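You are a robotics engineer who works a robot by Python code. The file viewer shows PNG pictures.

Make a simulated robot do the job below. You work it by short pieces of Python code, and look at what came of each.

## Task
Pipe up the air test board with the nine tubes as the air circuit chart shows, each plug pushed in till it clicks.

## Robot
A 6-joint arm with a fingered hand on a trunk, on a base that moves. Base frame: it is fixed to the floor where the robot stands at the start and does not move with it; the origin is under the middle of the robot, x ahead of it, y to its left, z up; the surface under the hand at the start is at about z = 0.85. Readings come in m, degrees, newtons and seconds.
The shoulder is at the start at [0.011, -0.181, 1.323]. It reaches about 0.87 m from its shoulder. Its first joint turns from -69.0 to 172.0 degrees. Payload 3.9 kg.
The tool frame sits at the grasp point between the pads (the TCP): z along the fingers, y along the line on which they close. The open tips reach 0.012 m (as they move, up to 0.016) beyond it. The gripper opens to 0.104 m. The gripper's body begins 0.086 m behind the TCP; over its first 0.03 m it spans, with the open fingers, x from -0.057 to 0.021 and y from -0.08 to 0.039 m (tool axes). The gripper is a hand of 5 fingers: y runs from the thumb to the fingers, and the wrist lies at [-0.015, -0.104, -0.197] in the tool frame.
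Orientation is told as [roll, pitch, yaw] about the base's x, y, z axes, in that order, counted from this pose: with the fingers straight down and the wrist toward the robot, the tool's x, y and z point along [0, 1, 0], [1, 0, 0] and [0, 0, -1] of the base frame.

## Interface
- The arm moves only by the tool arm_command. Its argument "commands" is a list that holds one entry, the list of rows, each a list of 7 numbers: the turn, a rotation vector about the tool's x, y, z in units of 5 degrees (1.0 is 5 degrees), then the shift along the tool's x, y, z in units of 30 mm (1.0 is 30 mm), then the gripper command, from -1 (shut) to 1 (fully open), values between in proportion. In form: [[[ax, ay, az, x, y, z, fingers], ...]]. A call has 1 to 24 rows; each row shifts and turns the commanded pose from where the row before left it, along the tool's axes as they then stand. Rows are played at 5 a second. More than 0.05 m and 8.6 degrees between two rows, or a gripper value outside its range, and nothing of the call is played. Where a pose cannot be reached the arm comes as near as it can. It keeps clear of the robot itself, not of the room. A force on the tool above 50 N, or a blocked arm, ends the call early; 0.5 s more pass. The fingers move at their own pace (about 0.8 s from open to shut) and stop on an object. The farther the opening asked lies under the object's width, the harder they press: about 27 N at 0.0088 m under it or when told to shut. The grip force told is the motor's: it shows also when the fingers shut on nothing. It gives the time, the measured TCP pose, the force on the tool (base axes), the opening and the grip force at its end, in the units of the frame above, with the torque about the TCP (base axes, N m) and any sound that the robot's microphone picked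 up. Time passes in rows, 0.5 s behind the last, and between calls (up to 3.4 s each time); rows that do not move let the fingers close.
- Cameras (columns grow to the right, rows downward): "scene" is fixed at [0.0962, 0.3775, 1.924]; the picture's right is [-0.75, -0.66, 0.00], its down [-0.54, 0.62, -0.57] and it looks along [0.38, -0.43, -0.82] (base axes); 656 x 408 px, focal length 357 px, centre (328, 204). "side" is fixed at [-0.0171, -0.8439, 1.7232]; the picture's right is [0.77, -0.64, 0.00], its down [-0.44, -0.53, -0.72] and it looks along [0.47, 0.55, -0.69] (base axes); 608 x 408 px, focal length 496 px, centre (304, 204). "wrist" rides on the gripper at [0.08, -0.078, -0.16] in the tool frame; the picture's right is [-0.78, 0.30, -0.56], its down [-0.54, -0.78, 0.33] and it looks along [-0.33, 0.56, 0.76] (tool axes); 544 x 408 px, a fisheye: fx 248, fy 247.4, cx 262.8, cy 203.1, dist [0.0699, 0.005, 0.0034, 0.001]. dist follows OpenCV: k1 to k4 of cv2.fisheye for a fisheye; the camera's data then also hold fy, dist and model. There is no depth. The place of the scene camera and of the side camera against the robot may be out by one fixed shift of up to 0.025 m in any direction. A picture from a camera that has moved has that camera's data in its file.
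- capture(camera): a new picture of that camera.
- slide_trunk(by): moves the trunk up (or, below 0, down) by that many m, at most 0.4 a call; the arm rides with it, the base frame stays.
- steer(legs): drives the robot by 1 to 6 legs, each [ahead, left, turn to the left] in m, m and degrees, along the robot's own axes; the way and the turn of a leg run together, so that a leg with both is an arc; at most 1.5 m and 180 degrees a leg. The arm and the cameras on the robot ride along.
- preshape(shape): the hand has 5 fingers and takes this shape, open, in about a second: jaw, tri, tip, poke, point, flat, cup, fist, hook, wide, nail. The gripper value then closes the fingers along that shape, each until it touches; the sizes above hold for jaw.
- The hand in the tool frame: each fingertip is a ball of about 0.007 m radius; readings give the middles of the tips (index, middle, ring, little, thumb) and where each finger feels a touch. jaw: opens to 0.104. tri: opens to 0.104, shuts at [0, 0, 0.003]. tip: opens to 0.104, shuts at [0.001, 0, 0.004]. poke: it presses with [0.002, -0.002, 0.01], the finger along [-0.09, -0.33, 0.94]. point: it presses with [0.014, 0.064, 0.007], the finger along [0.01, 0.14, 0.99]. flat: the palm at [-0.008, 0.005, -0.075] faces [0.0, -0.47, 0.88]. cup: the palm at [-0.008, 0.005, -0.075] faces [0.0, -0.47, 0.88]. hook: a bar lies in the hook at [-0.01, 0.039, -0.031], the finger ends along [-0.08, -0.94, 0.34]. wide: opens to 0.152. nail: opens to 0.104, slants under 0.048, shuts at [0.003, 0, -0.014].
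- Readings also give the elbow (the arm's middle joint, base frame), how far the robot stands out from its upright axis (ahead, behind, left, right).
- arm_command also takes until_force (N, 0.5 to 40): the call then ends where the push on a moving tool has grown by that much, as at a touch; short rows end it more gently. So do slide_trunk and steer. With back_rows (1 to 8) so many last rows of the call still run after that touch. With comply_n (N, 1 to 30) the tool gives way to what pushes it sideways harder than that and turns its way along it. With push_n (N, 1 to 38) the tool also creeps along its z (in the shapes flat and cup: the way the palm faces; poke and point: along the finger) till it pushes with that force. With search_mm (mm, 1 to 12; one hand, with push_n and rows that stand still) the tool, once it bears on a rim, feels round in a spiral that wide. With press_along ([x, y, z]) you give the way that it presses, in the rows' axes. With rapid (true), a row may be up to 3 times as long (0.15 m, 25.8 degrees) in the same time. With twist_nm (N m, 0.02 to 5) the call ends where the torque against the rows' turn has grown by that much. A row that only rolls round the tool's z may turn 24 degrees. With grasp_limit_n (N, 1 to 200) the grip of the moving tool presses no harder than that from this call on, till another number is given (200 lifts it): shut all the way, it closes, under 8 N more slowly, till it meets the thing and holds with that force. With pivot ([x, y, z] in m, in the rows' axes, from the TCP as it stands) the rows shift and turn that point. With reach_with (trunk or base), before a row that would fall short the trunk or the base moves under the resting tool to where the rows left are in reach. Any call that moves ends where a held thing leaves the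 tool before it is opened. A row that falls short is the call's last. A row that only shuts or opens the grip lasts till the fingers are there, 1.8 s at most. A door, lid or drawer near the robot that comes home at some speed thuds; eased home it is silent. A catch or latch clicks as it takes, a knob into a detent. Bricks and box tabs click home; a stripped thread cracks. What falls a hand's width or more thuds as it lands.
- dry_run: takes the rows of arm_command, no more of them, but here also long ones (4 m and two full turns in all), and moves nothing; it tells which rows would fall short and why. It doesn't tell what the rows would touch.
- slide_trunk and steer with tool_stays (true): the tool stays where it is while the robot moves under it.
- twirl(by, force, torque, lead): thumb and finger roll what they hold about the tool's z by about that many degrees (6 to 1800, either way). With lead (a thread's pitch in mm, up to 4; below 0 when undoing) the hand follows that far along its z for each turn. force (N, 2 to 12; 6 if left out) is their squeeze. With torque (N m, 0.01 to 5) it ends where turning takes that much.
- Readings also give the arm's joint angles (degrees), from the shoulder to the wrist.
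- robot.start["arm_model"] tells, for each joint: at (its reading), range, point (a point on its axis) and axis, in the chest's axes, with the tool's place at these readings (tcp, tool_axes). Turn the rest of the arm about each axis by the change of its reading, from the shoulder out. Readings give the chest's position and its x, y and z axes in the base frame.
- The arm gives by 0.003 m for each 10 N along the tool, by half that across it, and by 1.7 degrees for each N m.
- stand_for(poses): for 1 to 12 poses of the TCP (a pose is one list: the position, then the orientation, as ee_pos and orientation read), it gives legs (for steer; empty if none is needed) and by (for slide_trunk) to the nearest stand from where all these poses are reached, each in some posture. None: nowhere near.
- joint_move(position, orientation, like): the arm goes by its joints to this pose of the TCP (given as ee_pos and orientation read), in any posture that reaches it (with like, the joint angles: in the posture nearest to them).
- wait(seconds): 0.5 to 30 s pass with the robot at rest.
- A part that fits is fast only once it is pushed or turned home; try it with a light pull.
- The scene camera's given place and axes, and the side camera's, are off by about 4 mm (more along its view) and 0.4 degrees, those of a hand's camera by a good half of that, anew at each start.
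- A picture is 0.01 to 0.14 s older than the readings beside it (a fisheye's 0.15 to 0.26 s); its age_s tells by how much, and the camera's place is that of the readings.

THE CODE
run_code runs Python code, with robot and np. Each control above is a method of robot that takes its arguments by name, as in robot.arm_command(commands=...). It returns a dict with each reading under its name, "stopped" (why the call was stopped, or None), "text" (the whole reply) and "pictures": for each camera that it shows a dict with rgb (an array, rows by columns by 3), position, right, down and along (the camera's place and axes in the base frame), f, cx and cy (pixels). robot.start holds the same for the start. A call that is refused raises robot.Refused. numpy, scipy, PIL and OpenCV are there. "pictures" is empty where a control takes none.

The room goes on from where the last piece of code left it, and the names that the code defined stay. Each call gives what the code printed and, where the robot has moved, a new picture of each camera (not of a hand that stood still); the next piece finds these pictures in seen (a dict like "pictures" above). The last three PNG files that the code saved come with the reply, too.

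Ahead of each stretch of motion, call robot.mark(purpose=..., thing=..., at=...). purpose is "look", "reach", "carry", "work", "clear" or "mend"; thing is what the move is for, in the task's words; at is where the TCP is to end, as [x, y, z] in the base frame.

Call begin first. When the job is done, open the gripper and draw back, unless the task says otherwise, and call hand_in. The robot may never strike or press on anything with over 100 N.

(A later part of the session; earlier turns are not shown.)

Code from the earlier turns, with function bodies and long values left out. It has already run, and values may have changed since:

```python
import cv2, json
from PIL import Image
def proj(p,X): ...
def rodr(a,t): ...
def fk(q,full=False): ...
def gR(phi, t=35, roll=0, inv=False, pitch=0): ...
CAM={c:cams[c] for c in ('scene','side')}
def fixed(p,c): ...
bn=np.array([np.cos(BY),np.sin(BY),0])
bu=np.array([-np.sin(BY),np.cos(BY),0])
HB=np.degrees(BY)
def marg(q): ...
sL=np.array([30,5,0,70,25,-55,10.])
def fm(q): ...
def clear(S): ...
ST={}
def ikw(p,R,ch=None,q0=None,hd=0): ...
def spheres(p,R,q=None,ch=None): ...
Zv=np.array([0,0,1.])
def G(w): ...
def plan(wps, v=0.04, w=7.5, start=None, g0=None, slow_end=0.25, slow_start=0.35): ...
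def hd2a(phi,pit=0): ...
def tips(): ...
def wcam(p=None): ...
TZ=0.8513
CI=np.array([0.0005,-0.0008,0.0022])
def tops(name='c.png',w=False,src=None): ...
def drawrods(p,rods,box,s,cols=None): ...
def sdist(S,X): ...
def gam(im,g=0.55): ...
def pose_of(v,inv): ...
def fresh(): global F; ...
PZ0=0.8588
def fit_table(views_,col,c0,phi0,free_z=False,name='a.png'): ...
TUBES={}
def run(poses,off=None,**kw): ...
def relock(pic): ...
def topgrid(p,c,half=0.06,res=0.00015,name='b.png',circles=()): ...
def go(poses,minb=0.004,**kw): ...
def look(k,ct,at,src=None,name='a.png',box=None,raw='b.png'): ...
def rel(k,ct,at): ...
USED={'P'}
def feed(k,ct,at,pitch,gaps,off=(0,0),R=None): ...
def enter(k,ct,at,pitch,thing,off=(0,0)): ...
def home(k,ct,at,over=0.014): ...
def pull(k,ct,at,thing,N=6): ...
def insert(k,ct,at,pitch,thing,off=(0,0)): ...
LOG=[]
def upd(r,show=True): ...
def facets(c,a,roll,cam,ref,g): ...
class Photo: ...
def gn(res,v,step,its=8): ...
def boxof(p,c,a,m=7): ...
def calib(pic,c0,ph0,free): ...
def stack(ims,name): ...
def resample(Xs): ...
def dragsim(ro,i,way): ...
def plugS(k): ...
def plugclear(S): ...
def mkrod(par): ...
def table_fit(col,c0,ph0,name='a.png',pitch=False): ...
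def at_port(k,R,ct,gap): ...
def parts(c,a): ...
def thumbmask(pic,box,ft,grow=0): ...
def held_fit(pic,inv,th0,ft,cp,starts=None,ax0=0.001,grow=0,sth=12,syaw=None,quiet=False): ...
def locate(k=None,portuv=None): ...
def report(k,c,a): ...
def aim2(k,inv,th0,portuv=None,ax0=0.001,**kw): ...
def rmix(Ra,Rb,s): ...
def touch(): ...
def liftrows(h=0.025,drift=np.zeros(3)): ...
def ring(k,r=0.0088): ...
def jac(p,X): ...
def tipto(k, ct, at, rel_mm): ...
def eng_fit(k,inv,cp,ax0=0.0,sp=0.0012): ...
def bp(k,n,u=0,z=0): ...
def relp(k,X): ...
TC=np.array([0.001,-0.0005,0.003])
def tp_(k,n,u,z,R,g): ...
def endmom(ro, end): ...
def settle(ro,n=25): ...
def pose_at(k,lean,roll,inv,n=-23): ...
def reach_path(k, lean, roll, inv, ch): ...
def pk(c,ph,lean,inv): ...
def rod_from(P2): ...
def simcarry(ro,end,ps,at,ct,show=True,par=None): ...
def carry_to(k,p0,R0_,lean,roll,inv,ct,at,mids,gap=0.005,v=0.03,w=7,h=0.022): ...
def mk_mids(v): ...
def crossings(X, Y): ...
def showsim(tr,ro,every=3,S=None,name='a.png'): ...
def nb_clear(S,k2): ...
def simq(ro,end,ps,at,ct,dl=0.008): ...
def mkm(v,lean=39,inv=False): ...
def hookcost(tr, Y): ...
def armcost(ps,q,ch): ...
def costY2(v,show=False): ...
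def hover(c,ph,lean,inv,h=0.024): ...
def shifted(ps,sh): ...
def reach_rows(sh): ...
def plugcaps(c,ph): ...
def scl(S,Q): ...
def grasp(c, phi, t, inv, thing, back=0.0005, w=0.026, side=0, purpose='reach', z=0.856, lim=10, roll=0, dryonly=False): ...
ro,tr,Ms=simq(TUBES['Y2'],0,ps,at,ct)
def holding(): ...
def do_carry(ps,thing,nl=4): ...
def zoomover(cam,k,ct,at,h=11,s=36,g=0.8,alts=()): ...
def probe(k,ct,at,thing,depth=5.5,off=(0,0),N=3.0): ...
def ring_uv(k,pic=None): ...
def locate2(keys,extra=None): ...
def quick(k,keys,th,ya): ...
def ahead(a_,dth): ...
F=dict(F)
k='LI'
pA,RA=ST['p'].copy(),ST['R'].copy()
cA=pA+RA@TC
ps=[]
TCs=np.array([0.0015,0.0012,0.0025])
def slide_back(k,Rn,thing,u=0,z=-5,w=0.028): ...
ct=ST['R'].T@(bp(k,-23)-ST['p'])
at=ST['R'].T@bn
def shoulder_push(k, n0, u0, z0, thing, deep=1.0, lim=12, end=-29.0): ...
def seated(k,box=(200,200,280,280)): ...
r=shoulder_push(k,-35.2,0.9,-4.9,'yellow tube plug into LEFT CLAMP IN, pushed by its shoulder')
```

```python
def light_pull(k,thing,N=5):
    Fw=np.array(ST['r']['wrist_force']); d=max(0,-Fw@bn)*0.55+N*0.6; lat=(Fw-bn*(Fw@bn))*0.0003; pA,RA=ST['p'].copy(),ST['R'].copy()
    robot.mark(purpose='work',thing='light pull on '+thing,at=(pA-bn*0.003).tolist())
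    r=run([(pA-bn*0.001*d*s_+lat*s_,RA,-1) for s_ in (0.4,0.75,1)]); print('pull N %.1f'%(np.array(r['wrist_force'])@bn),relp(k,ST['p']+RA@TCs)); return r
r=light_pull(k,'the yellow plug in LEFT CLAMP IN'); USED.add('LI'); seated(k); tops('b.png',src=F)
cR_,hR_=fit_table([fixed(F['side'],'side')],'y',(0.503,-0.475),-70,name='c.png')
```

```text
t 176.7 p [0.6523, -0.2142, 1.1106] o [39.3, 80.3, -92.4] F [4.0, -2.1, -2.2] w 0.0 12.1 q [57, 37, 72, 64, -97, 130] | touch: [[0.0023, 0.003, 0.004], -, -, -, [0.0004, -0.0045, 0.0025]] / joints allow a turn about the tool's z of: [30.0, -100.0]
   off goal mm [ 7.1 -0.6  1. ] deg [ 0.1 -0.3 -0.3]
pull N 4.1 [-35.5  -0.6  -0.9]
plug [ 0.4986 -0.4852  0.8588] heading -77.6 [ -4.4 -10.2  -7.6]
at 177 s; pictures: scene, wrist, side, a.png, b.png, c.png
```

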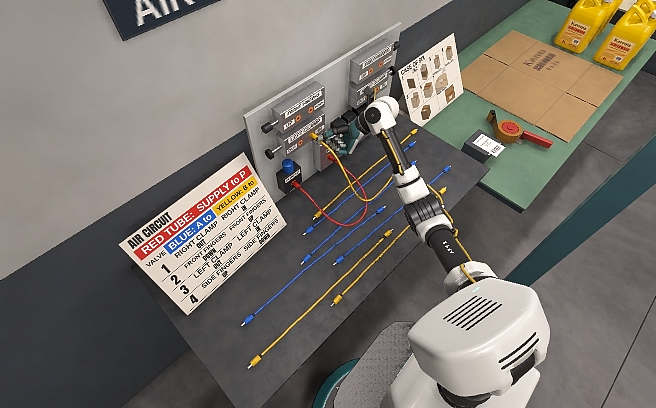

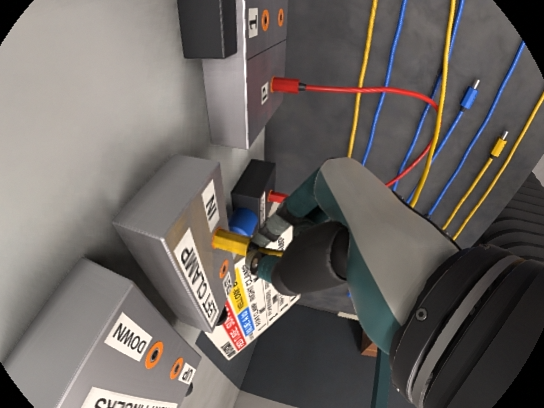

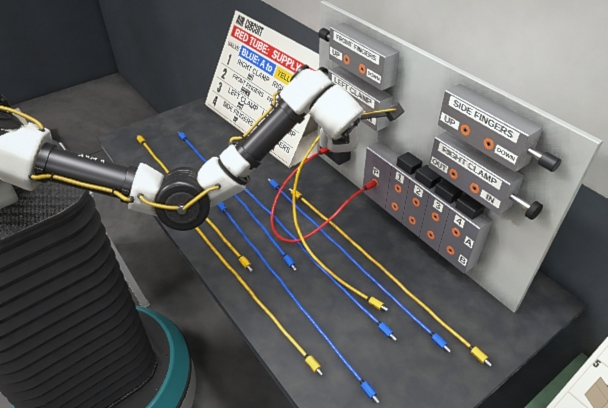

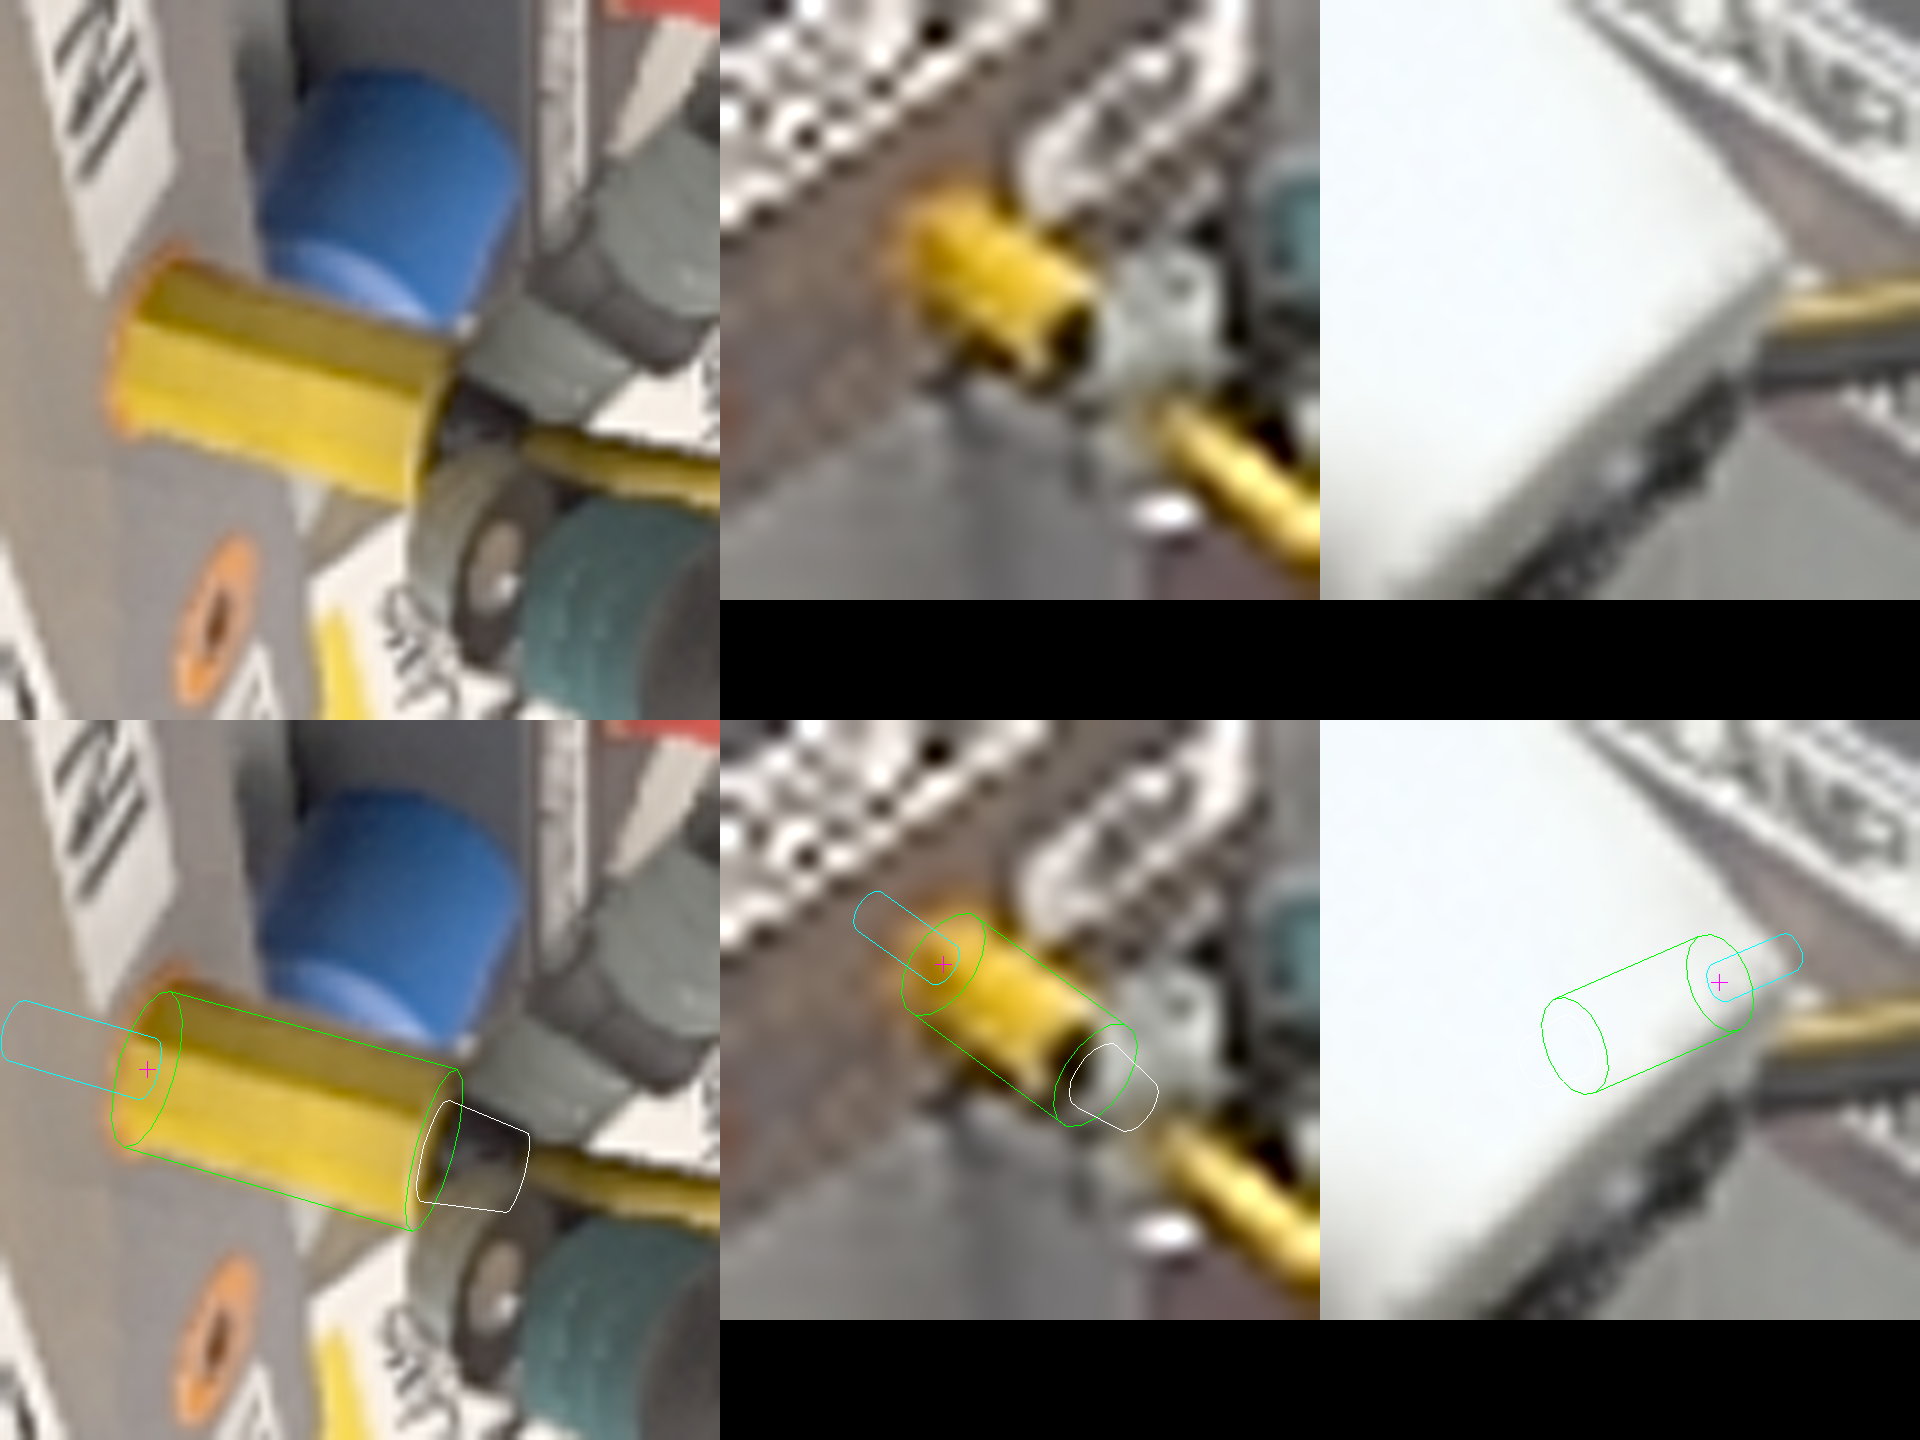

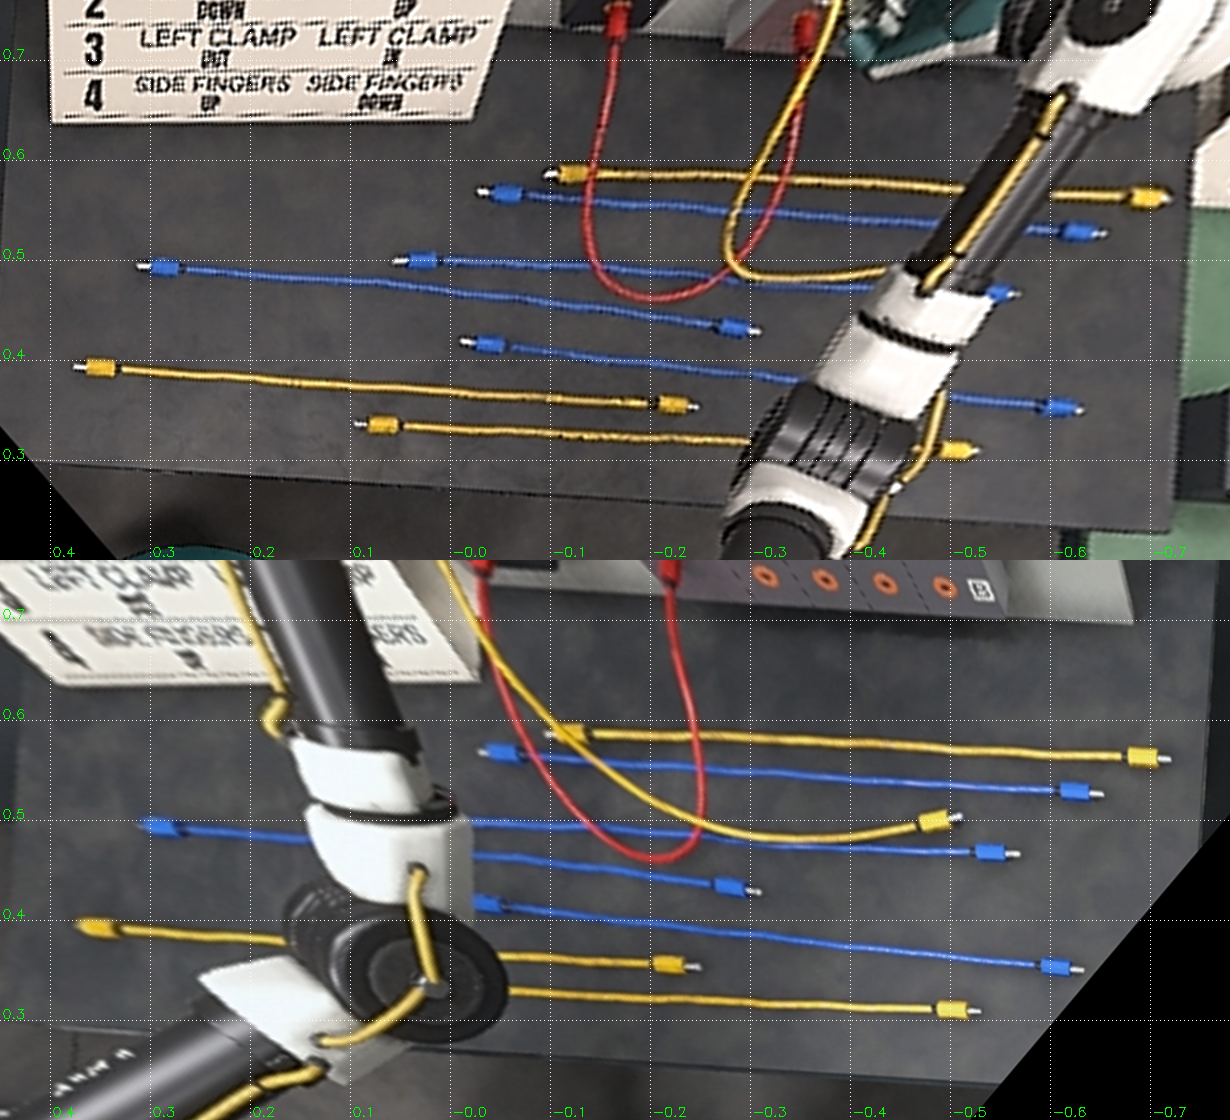

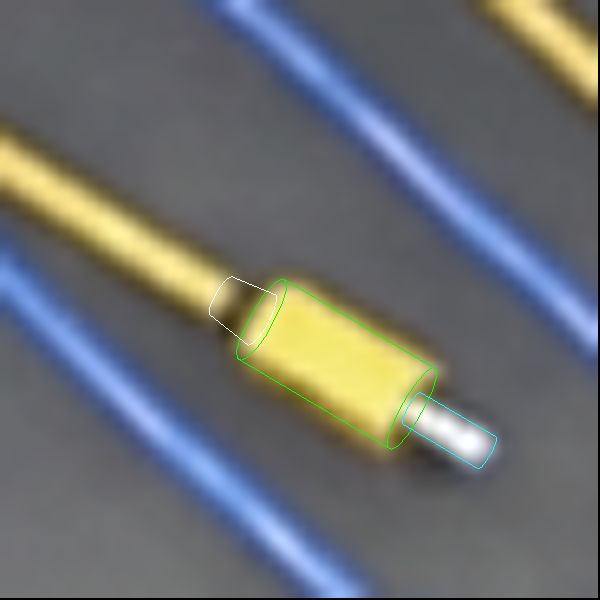

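```python
def refit(ro,fixed_end,k,c,ph):
    ro=ro.copy(); ro.fix={}; ro.hold(fixed_end,bp(k,-13.9),bn); ro.hold(1-fixed_end,np.r_[c[0],c[1],TZ+0.007],hd2a(ph)); settle(ro,25); return ro
TUBES['Y2']=refit(ro,0,'LI',cR_,hR_)
AI=pose_of([0,0,0,45,0],True)[1]
pG,RG=pk(cR_,hR_,45,True)
for rl in (-20,-35):
    mids=[((0.52,-0.49,0.915),gR(-55,45,rl*0.4,True)),((0.59,-0.48,0.935),gR(-15,45,rl*0.9,True))]
    ps=carry_to('B3',pG,RG,45,rl,True,CI,AI,mids); ro2,tr,Ms=simq(TUBES['Y2'],1,ps,AI,CI); print(len(ps),Ms[:,0].round().astype(int).tolist(),Ms[:,1].round().astype(int).tolist())
chN=np.array([-0.018,0.065,1.232]); q=ikw(pG,RG,chN,sL)[0]; S_=spheres(pG,RG,q,chN); print(fm(q),{k_:int(sdist(S_,t.X)*1000) for k_,t in TUBES.items()},clear(S_))
showsim(tr,ro2,S=S_)
Image.fromarray(np.hstack([drawrods(fixed(F['side'],'side'),[TUBES['Y2'].X],(220,100,420,340),4),drawrods(fixed(F['scene'],'scene'),[TUBES['Y2'].X],(280,110,400,230),8)])).save('b.png')
```

```text
17 [14, 17, 18, 20, 20, 20, 20, 19, 19, 18, 17, 16, 15, 14, 13, 13, 13] [0, -1, 0, 0, -1, -4, -6, -8, -10, -13, -15, -17, -19, -21, -22, -22, -22]
18 [14, 17, 18, 20, 20, 20, 19, 18, 17, 16, 15, 13, 12, 10, 8, 7, 7, 7] [0, -1, 0, 0, -2, -4, -7, -9, -11, -14, -16, -18, -20, -22, -24, -25, -25, -24]
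[6, 38, 92, 3, -49, -15] {'R': 110, 'Y1': 47, 'B1': 13, 'Y2': 13, 'B2': 10, 'B3': 57, 'B4': 36, 'Y3': 80, 'Y4': 65} (np.float64(0.14228831662750188), np.float64(0.008806601717798353))
at 177 s; pictures: a.png, b.png
```

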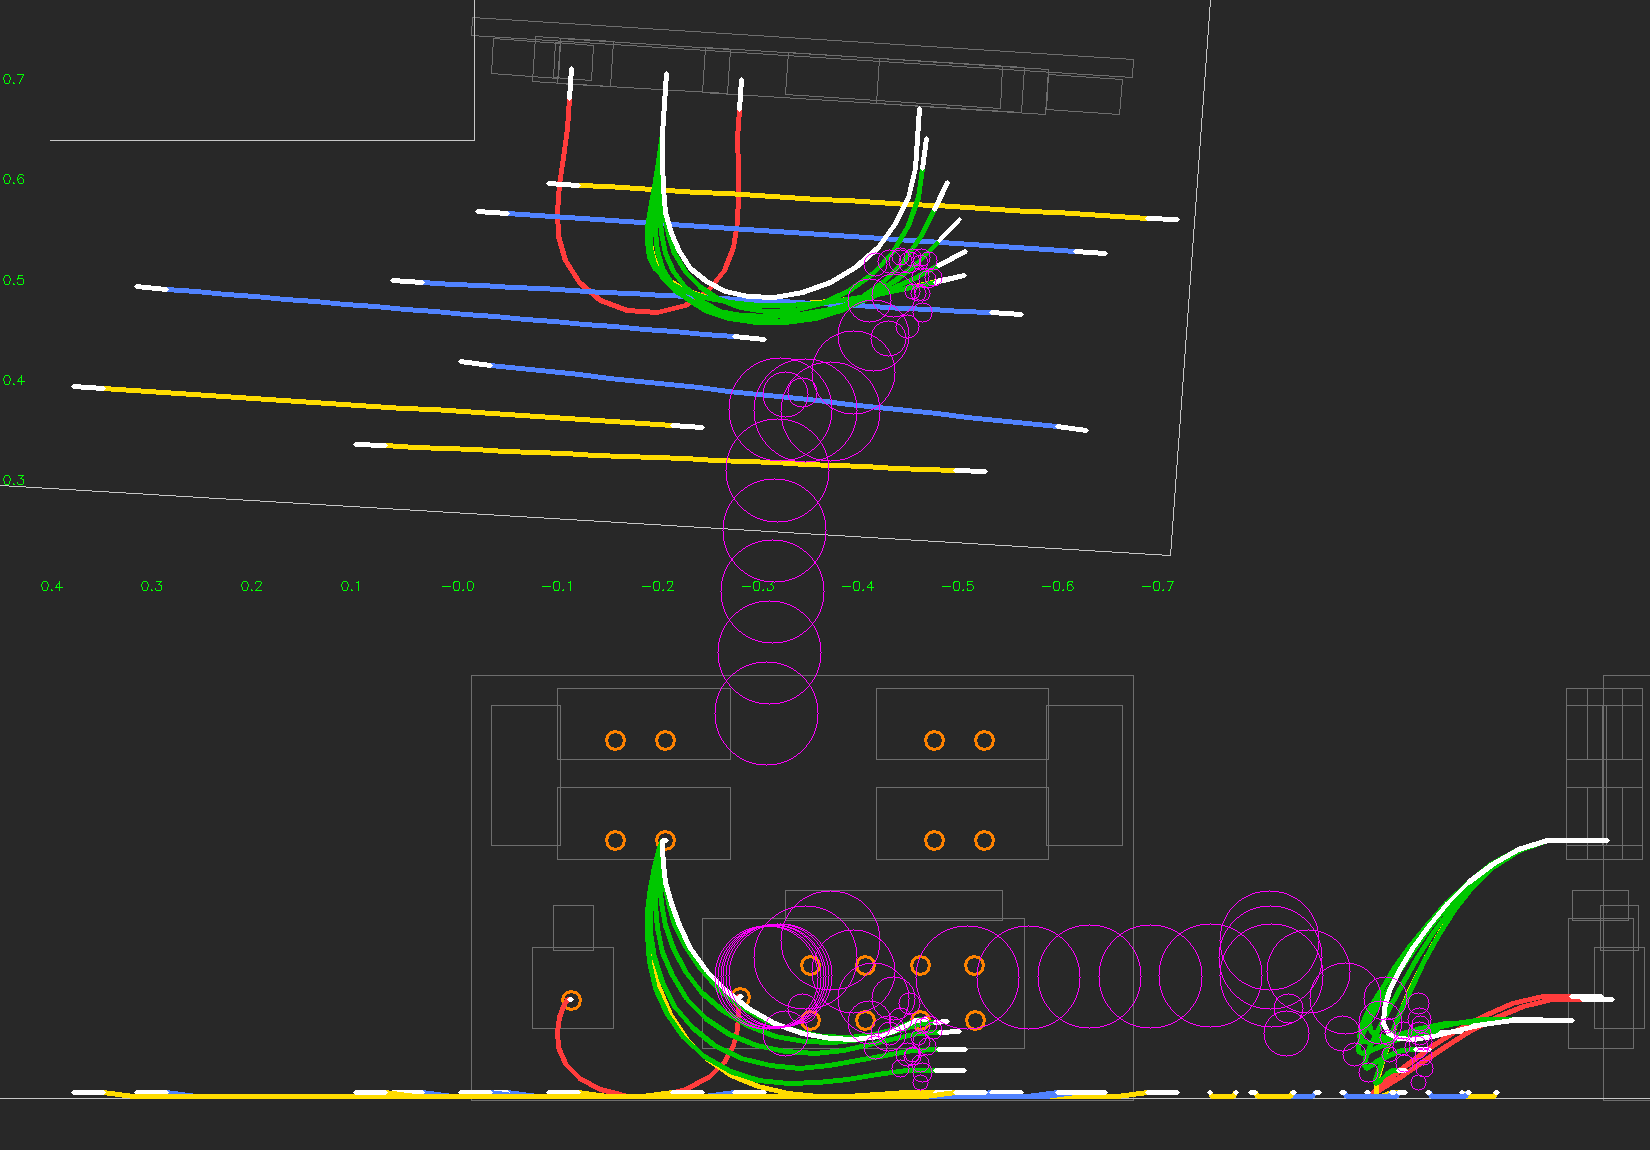

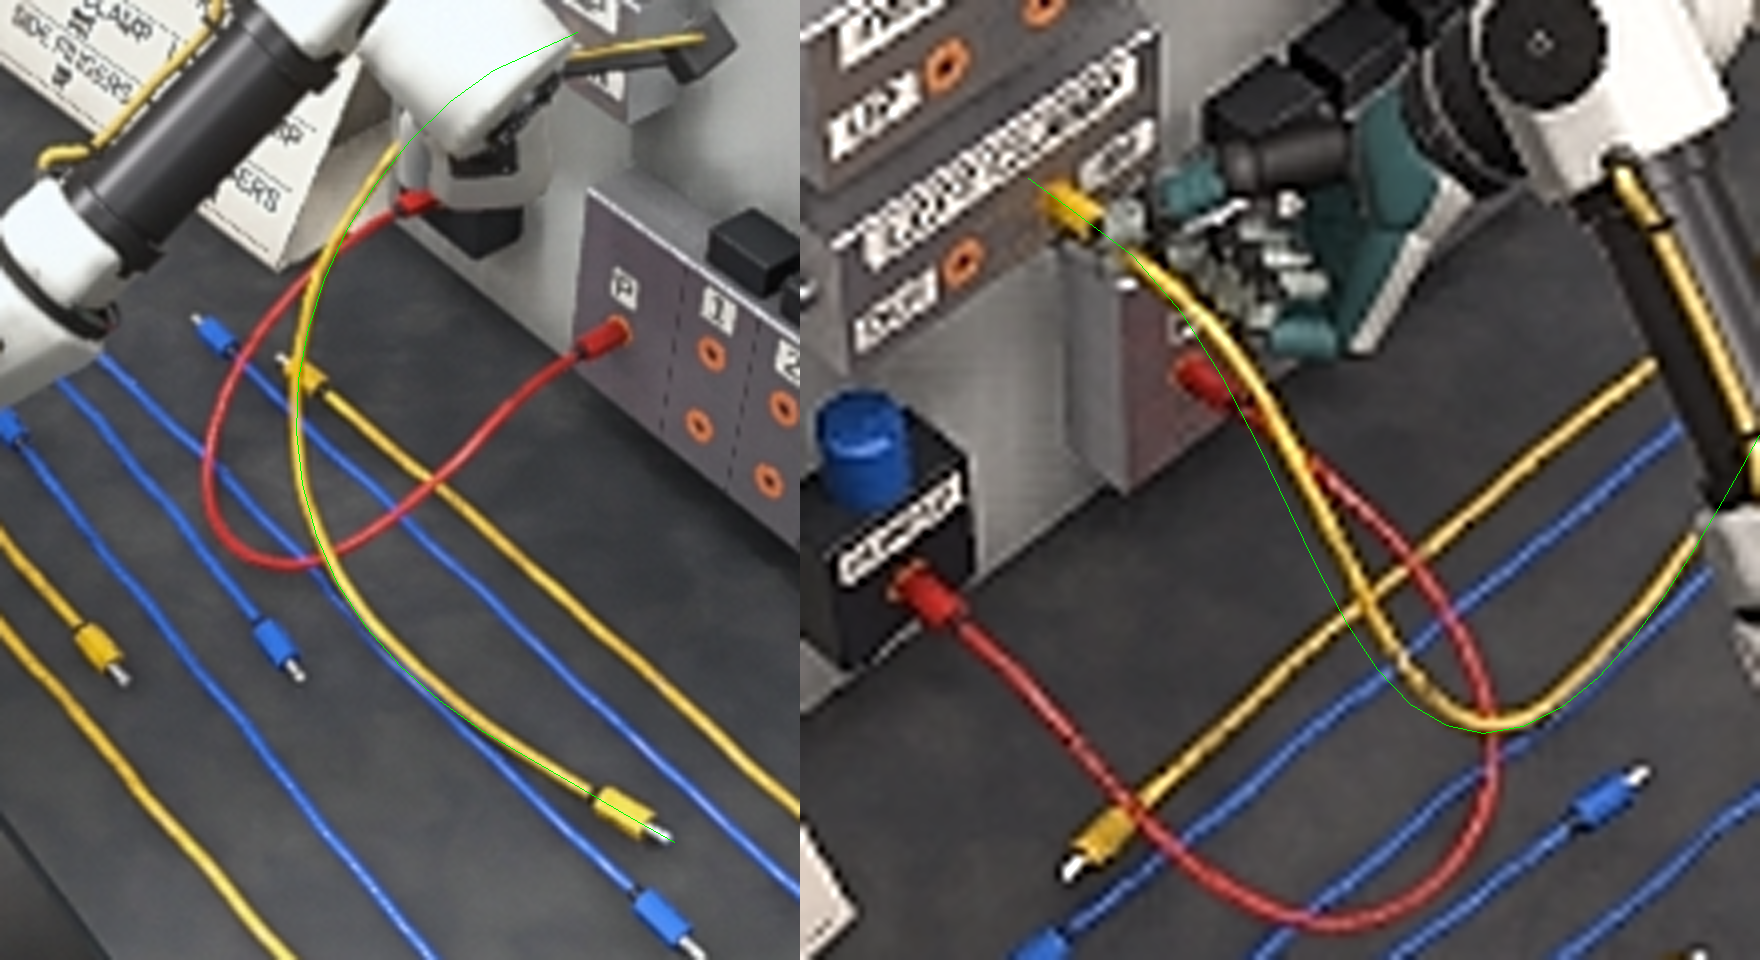

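```python
def fkw(q,ch=None):
    ch=ST['ch'] if ch is None else ch; p,R=fk(q); return ST['Rc']@p+ch,ST['Rc']@R
def jmids(pa,Ra,qa,pb,Rb,seed,ss=(0.3,0.7),ch=None,g=0.03,offs=None):
    qa=ikw(pa,Ra,ch,qa)[0]; qb,e=ikw(pb,Rb,ch,seed); assert e<1e-3; out=[]
    for i,s in enumerate(ss):
        p,R=fkw(qa+(qb-qa)*s,ch); out.append((p+(0 if offs is None else np.array(offs[i])),R,G(g)))
    return out
def release_rows(out=0.03,back=0.012,w=0.028):
    off=-np.array(ST['r']['wrist_force'])*0.0005; pA,RA=ST['p'].copy(),ST['R'].copy(); d=-RA[:,2]; d=d-bn*(d@bn); d/=np.linalg.norm(d)
    return [(pA,RA,G(w-0.008)),(pA+d*out*0.12-bn*back*0.15,RA,G(w)),(pA+d*out*0.55-bn*back*0.6,RA,G(w)),(pA+d*out-bn*back,RA,G(w))],off
def audit(ps,ch,q,keys=None):
    q=q.copy(); o=[]; tb={}
    for p,R,g in ps:
        q1,e=ikw(p,R,ch,q); S=spheres(p,R,q1,ch); o.append((e,marg(q1),np.abs(q1-q).max(),*clear(S),plugclear(S),q1[1],q1[3])); q=q1
        for k_,t in TUBES.items():
            if keys is None or k_ in keys: tb.setdefault(k_,[]).append(sdist(S,t.X))
    o=np.array(o); print('rows %d err %.4f margin %.0f maxdq %.0f board %.3f table %.3f plugs %.3f j2 %.0f j4 %.0f'%(len(ps),o[:,0].max(),o[:,1].min(),o[1:,2].max(),o[:,3].min(),o[:,4].min(),o[:,5].min(),o[:,6].min(),o[:,7].min()),'end',fm(q),{k_:(int(min(v)*1000),int(np.argmin(v))) for k_,v in tb.items() if min(v)<0.02}); return q
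rel_,off=release_rows(0.03,0.015); sh=np.array([0,-0.113,0]); chN=ST['ch']+sh
pH,RH=hover(cR_,hR_,45,True); pS,RS=rel_[-1][0]+sh,rel_[-1][1]
q1=audit(rel_,ST['ch'],ST['q']); audit([(rel_[-1][0]+sh*s_,RS,0) for s_ in (0.3,0.6,1)],chN,q1)
mids=jmids(pS,RS,q1,pH+[0,0,0.05],RH,sL,ch=chN); print([m[0].round(3) for m in mids])
pr_=plan(mids+[(pH+[0,0,0.05],RH,G(0.03)),(pH,RH,G(0.028))],v=0.045,w=8.4,start=(pS,RS),g0=G(0.028)); audit(pr_,chN,q1)
```

```text
rows 4 err 0.0000 margin 17 maxdq 2 board 0.037 table 0.199 plugs 0.012 j2 37 j4 70 end [57, 41, 70, 67, -98, 128] {'Y2': (5, 0)}
rows 3 err 0.0000 margin 17 maxdq 10 board 0.052 table 0.169 plugs 0.067 j2 36 j4 70 end [57, 41, 70, 67, -98, 128] {}
[array([ 0.604, -0.395,  1.022]), array([ 0.537, -0.454,  0.939])]
rows 24 err 0.0000 margin 18 maxdq 8 board 0.054 table 0.034 plugs 0.137 j2 41 j4 70 end [5, 41, 96, 5, -53, -14] {}
at 177 s; pictures: none, as the robot has not moved
```

```python
def blend(goal,w=0.35):
    ST['p']=(1-w)*goal[0]+w*ST['p']; ST['R']=rmix(goal[1],ST['R'],w)
def step_base(dy,dx=0,**kw):
    hd=np.radians(ST['hd']); r=upd(robot.steer(legs=[[float(dx*np.cos(hd)+dy*np.sin(hd)),float(dy*np.cos(hd)-dx*np.sin(hd)),-float(ST['hd'])]],**kw)); print('base',r['robot x, y, heading'],r['chest position']); return r
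robot.mark(purpose='clear',thing='yellow plug in LEFT CLAMP IN',at=rel_[-1][0].tolist())
r=run(rel_,off=off)
robot.mark(purpose='reach',thing='yellow tube plug for B3',at=pH.tolist())
r=step_base(sh[1])
mids=jmids(ST['p'],ST['R'],ST['q'],pH+[0,0,0.05],RH,sL)
pr_=plan(mids+[(pH+[0,0,0.05],RH,G(0.03)),(pH,RH,G(0.028))],v=0.045,w=8.5)
r=go(pr_)
fresh(); relock(F['wrist']); c,ph=table_fit('y',cR_,hR_,pitch=True); topgrid(wcam(F['wrist']),c,0.05,0.00012,circles=tips())
```

```text
t 178.0 p [0.6344, -0.2431, 1.1164] o [40.0, 80.4, -91.5] F [0.0, 0.3, 0.2] w 0.0298 0.1 q [56, 41, 70, 67, -98, 128] | joints allow a turn about the tool's z of: [30.0, -100.0]
   off goal mm [-0.6 -1.1  2. ] deg [ 0.1 -0.1  0.2]
t 180.0 p [0.6338, -0.3584, 1.1152] o [40.0, 80.4, -91.5] F [-0.2, 1.1, 1.2] w 0.0294 0.1 q [57, 41, 70, 67, -98, 128] | 
base [-0.0015, 0.0658, 0.1] [-0.0173, 0.0612, 1.2317]
rows 24 ikerr 0.0000 limit margin 17 maxdq 8 board 0.055 table 0.034 min j4 69 min|j6| 54 end [6, 40, 96, 5, -54, -14]
t 185.8 p [0.4981, -0.4837, 0.8868] o [-45.2, 0.2, 12.3] F [0.8, 0.4, 0.3] w 0.025 0.1 q [6, 40, 96, 4, -54, -15] | joints allow a turn about the tool's z of: [180.0, -150.0]
   off goal mm [-0.  -0.6  1.2] deg [-0.2  0.2 -0.1]
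plug [ 0.4997 -0.4834  0.8588] heading -77.9 [ 1.1  1.8 -0.2]
refined [ 0.4984 -0.4822  0.8606] heading -81.0 [-1.4  1.2 -3.2  1.3  5.6  1.8] cost 0.12
at 186 s; pictures: scene, wrist, side, a.png, b.png
```

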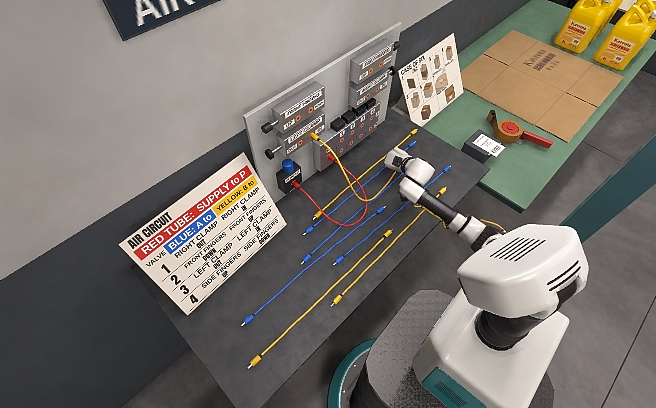

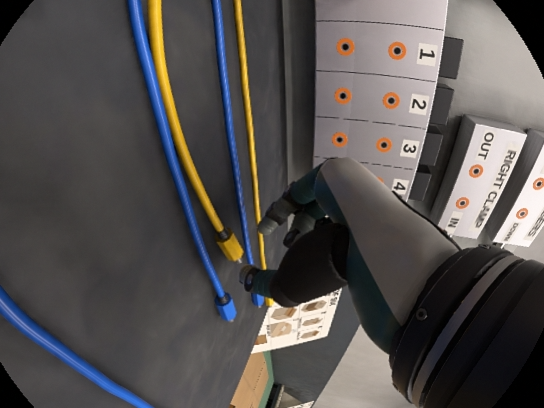

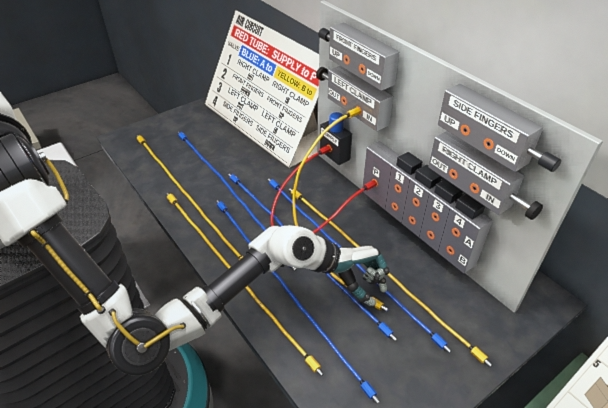

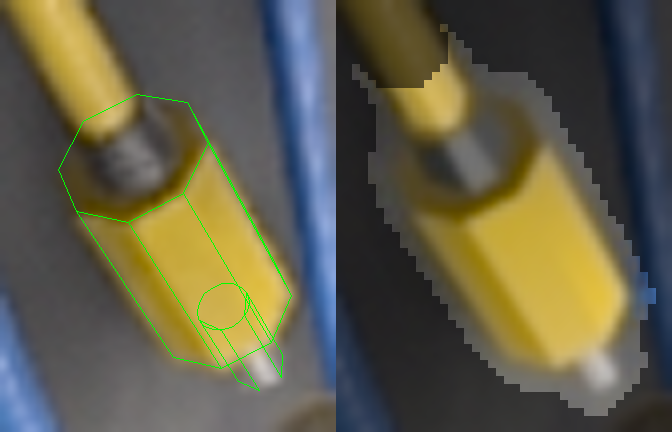

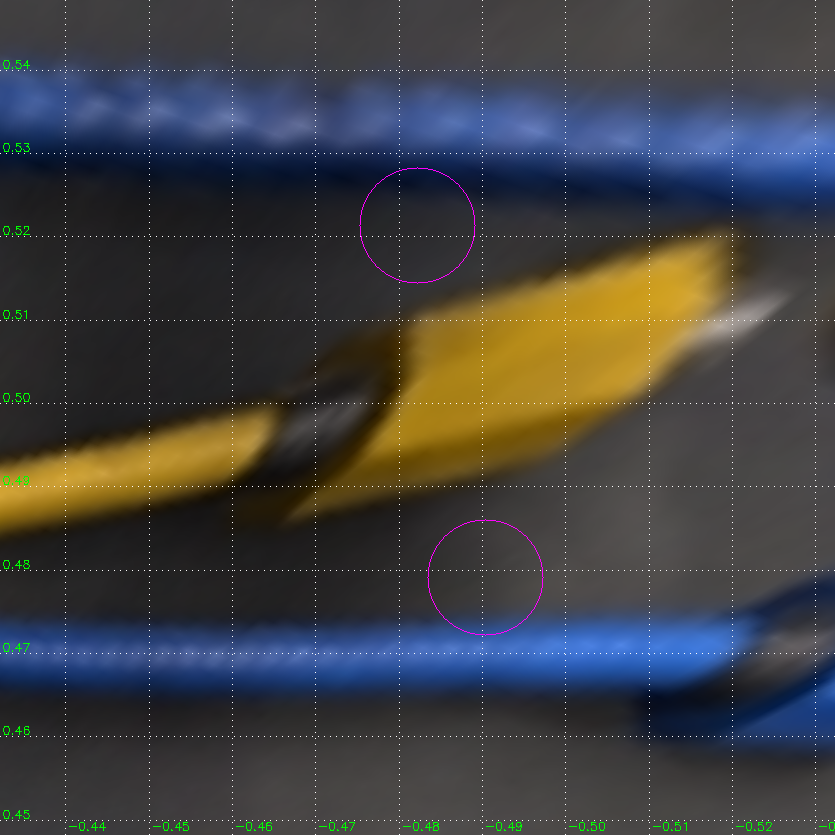

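```python
c=np.array([0.4993,-0.4835,PZ0]); ph=-79
r=grasp(c,ph,45,True,'yellow tube plug for B3',back=0.001,w=0.025,lim=16)
if r:
    fresh(); relock(F['wrist']); (c_,a_),im=held_fit(F['wrist'],True,44,np.array(ST['r']['fingertips'])[4],np.array([0.001,0,0.0028]),ax0=0.001,sth=6,starts=[(44,0),(40,22),(47,8)]); stack([im],'b.png'); print(ST['p']+ST['R']@c_,ST['R']@a_,ST['r']['moment'])
```

```text
rows 7 ikerr 0.0000 limit margin 49 maxdq 1 board 0.142 table 0.007 min j4 92 min|j6| 51 end [6, 36, 92, 1, -51, -14]
t 188.3 p [0.499, -0.4796, 0.8691] o [-45.8, -0.9, 11.3] F [4.8, -2.1, 14.9] w 0.009 16.1 q [6, 37, 93, 0, -51, -14] | mean force: [1.29, -0.73, 7.19] / touch: [[0.0124, 0.0046, 0.0068], -, -, -, [-0.0023, -0.0073, 0.0019]] / joints allow a turn about the tool's z of: [170.0, -160.0]
   off goal mm [ 1.5  1.1 10.3] deg [-0.6 -1.   0.3]
contact [ 0.4977 -0.4794  0.8624] [0.0116, 0.0065, 0.0036] [-0.0075, -0.0085, 0.0005]
held [ -0.9   0.8   3.3  36.5  -0.3 -23.9] cost 0.391 [(np.float64(1.0), np.float64(36.2), np.float64(-0.1)), (np.float64(1.0), np.float64(35.3), np.float64(-2.1)), (np.float64(1.01), np.float64(37.9), np.float64(1.4))]
[ 0.4976 -0.4821  0.8636] [ 0.1847 -0.9706  0.1545] [0.04, -0.18, -0.09]
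at 189 s; pictures: scene, wrist, side, b.png
```

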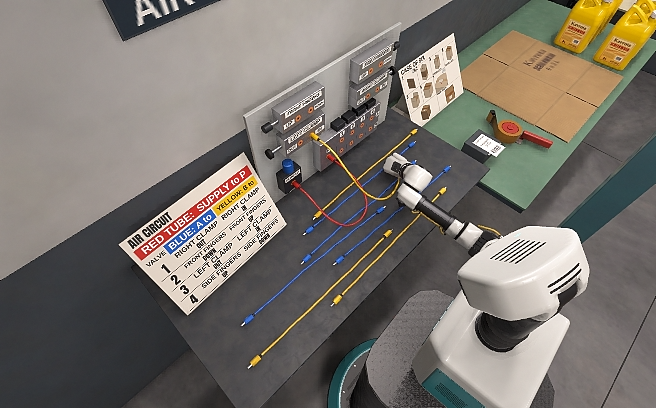

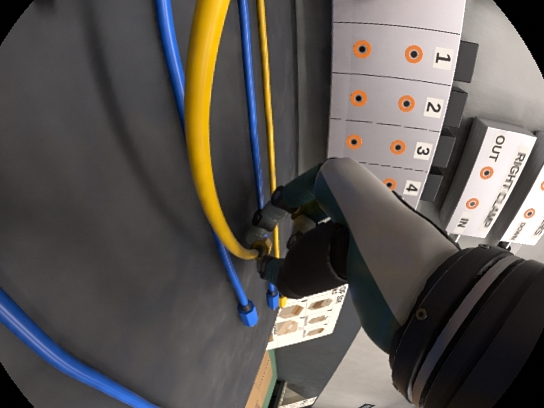

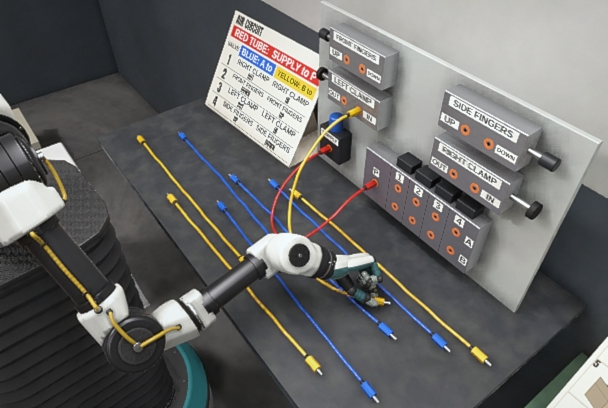

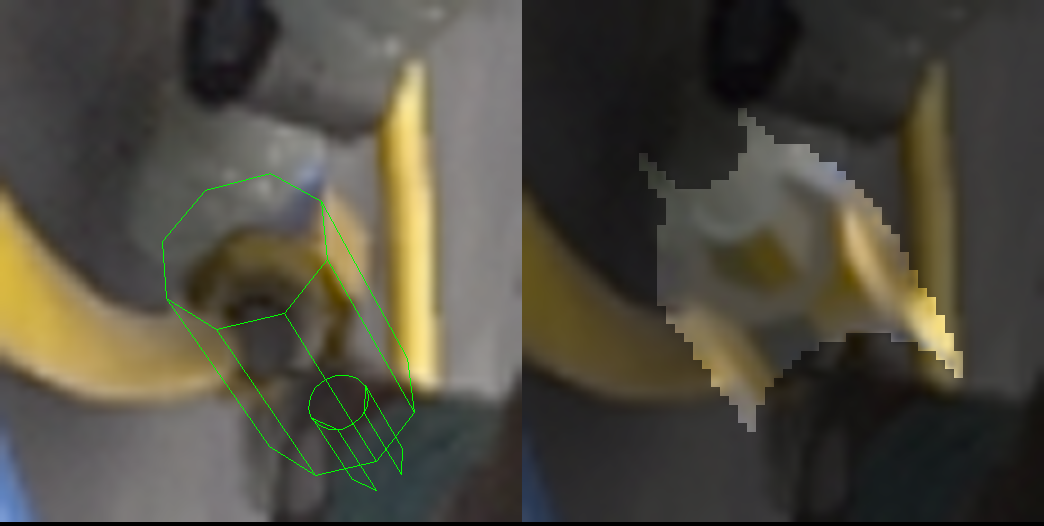

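```python
import inspect
fresh()
from PIL import Image
Image.fromarray(F['wrist']['rgb']).resize((1088,816),Image.LANCZOS).save('a.png')
Image.fromarray(F['side']['rgb']).resize((1216,816),Image.LANCZOS).save('b.png')
Image.fromarray(F['scene']['rgb']).resize((1312,816),Image.LANCZOS).save('c.png')
```

```text
at 190 s; pictures: a.png, b.png, c.png
```

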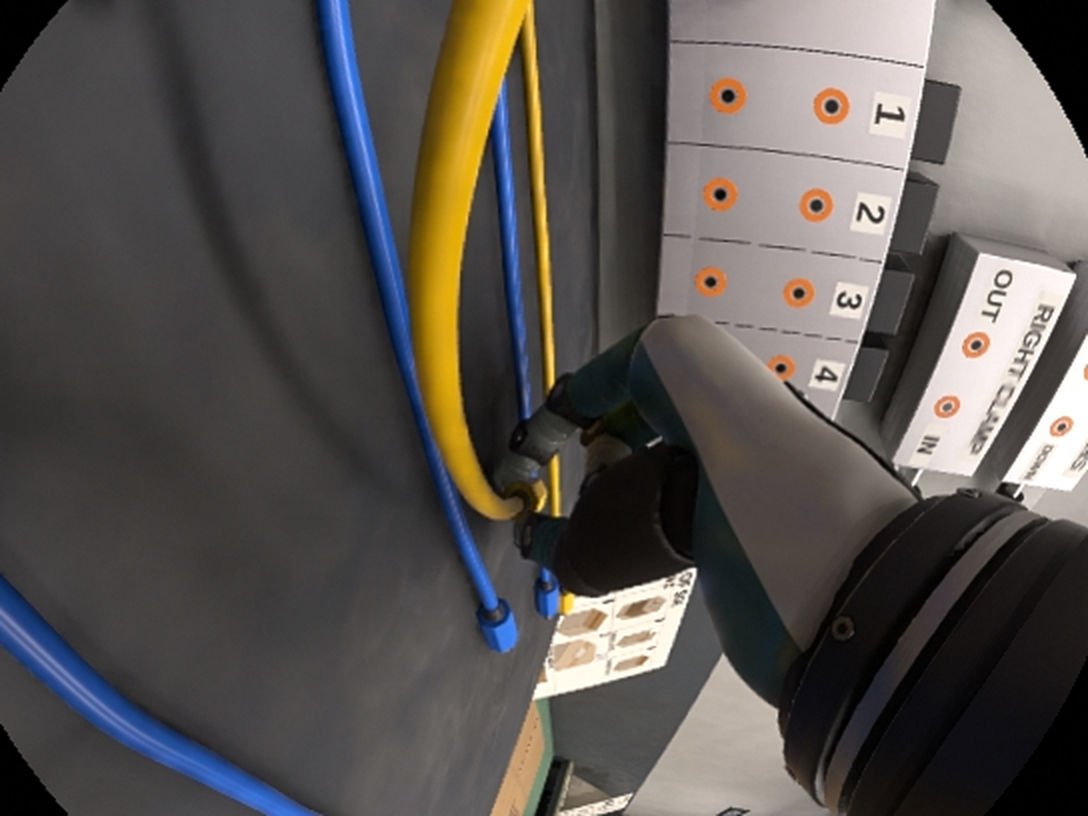

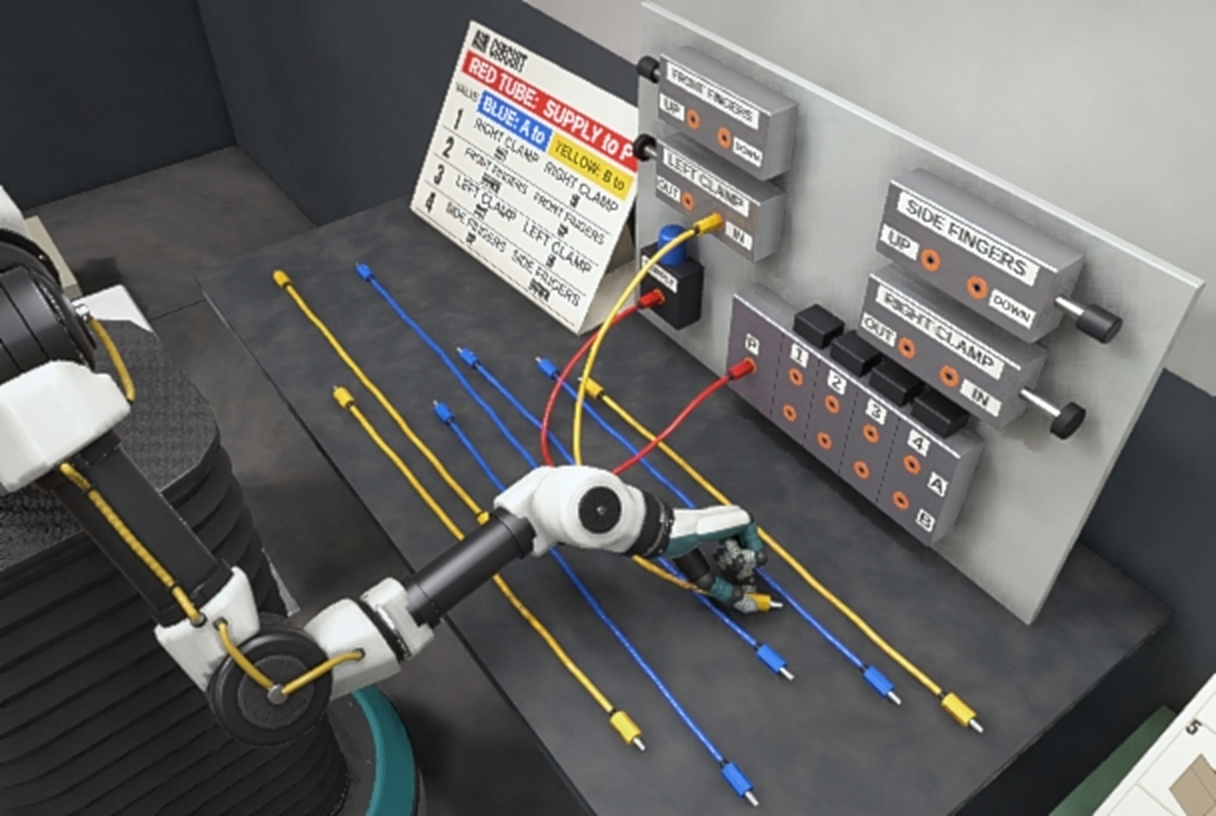

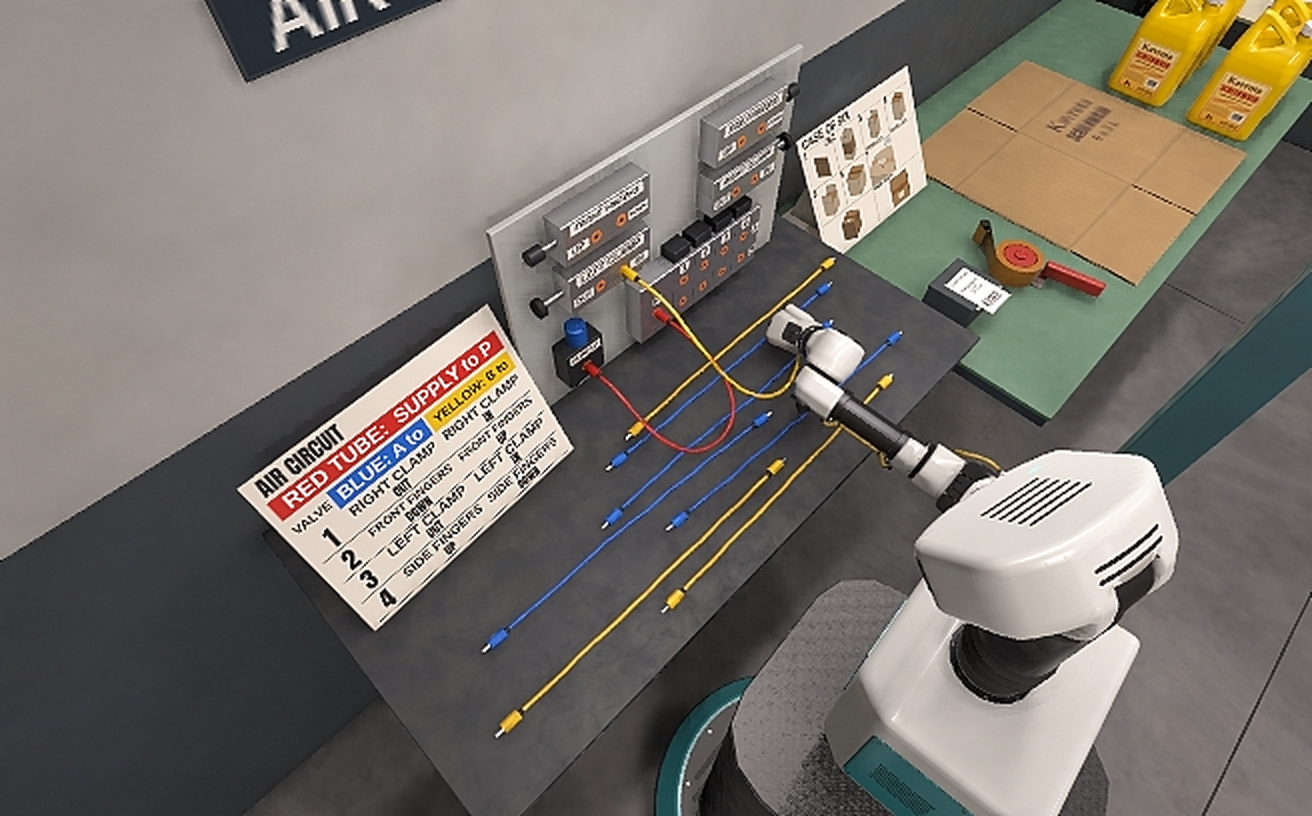

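```python
print(LOG[-1]['stopped'], ST['goal'][0], ST['p'])
u,v=proj(CAM['side'],ST['p'])[0]; h=30
bb=(int(u-h),int(v-h),int(u+h),int(v+h))
Image.fromarray(cv2.resize(gam(F['side']['rgb'][bb[1]:bb[3],bb[0]:bb[2]],0.8),None,fx=14,fy=14,interpolation=cv2.INTER_CUBIC)).save('a.png')
Image.fromarray(cv2.resize(gam(F['wrist']['rgb'][205:295,215:305],0.6),None,fx=9,fy=9,interpolation=cv2.INTER_CUBIC)).save('b.png')
topgrid(fixed(F['side'],'side'),np.array([0.5,-0.485,PZ0]),0.06,0.00014,name='c.png',circles=tips())
print(tips())
```

```text
None [ 0.4975 -0.4807  0.8588] [ 0.4963 -0.4793  0.8652]
[[ 0.5017 -0.4725  0.8545  0.007 ]
 [ 0.489  -0.4865  0.8701  0.007 ]]
at 190 s; pictures: a.png, b.png, c.png
```

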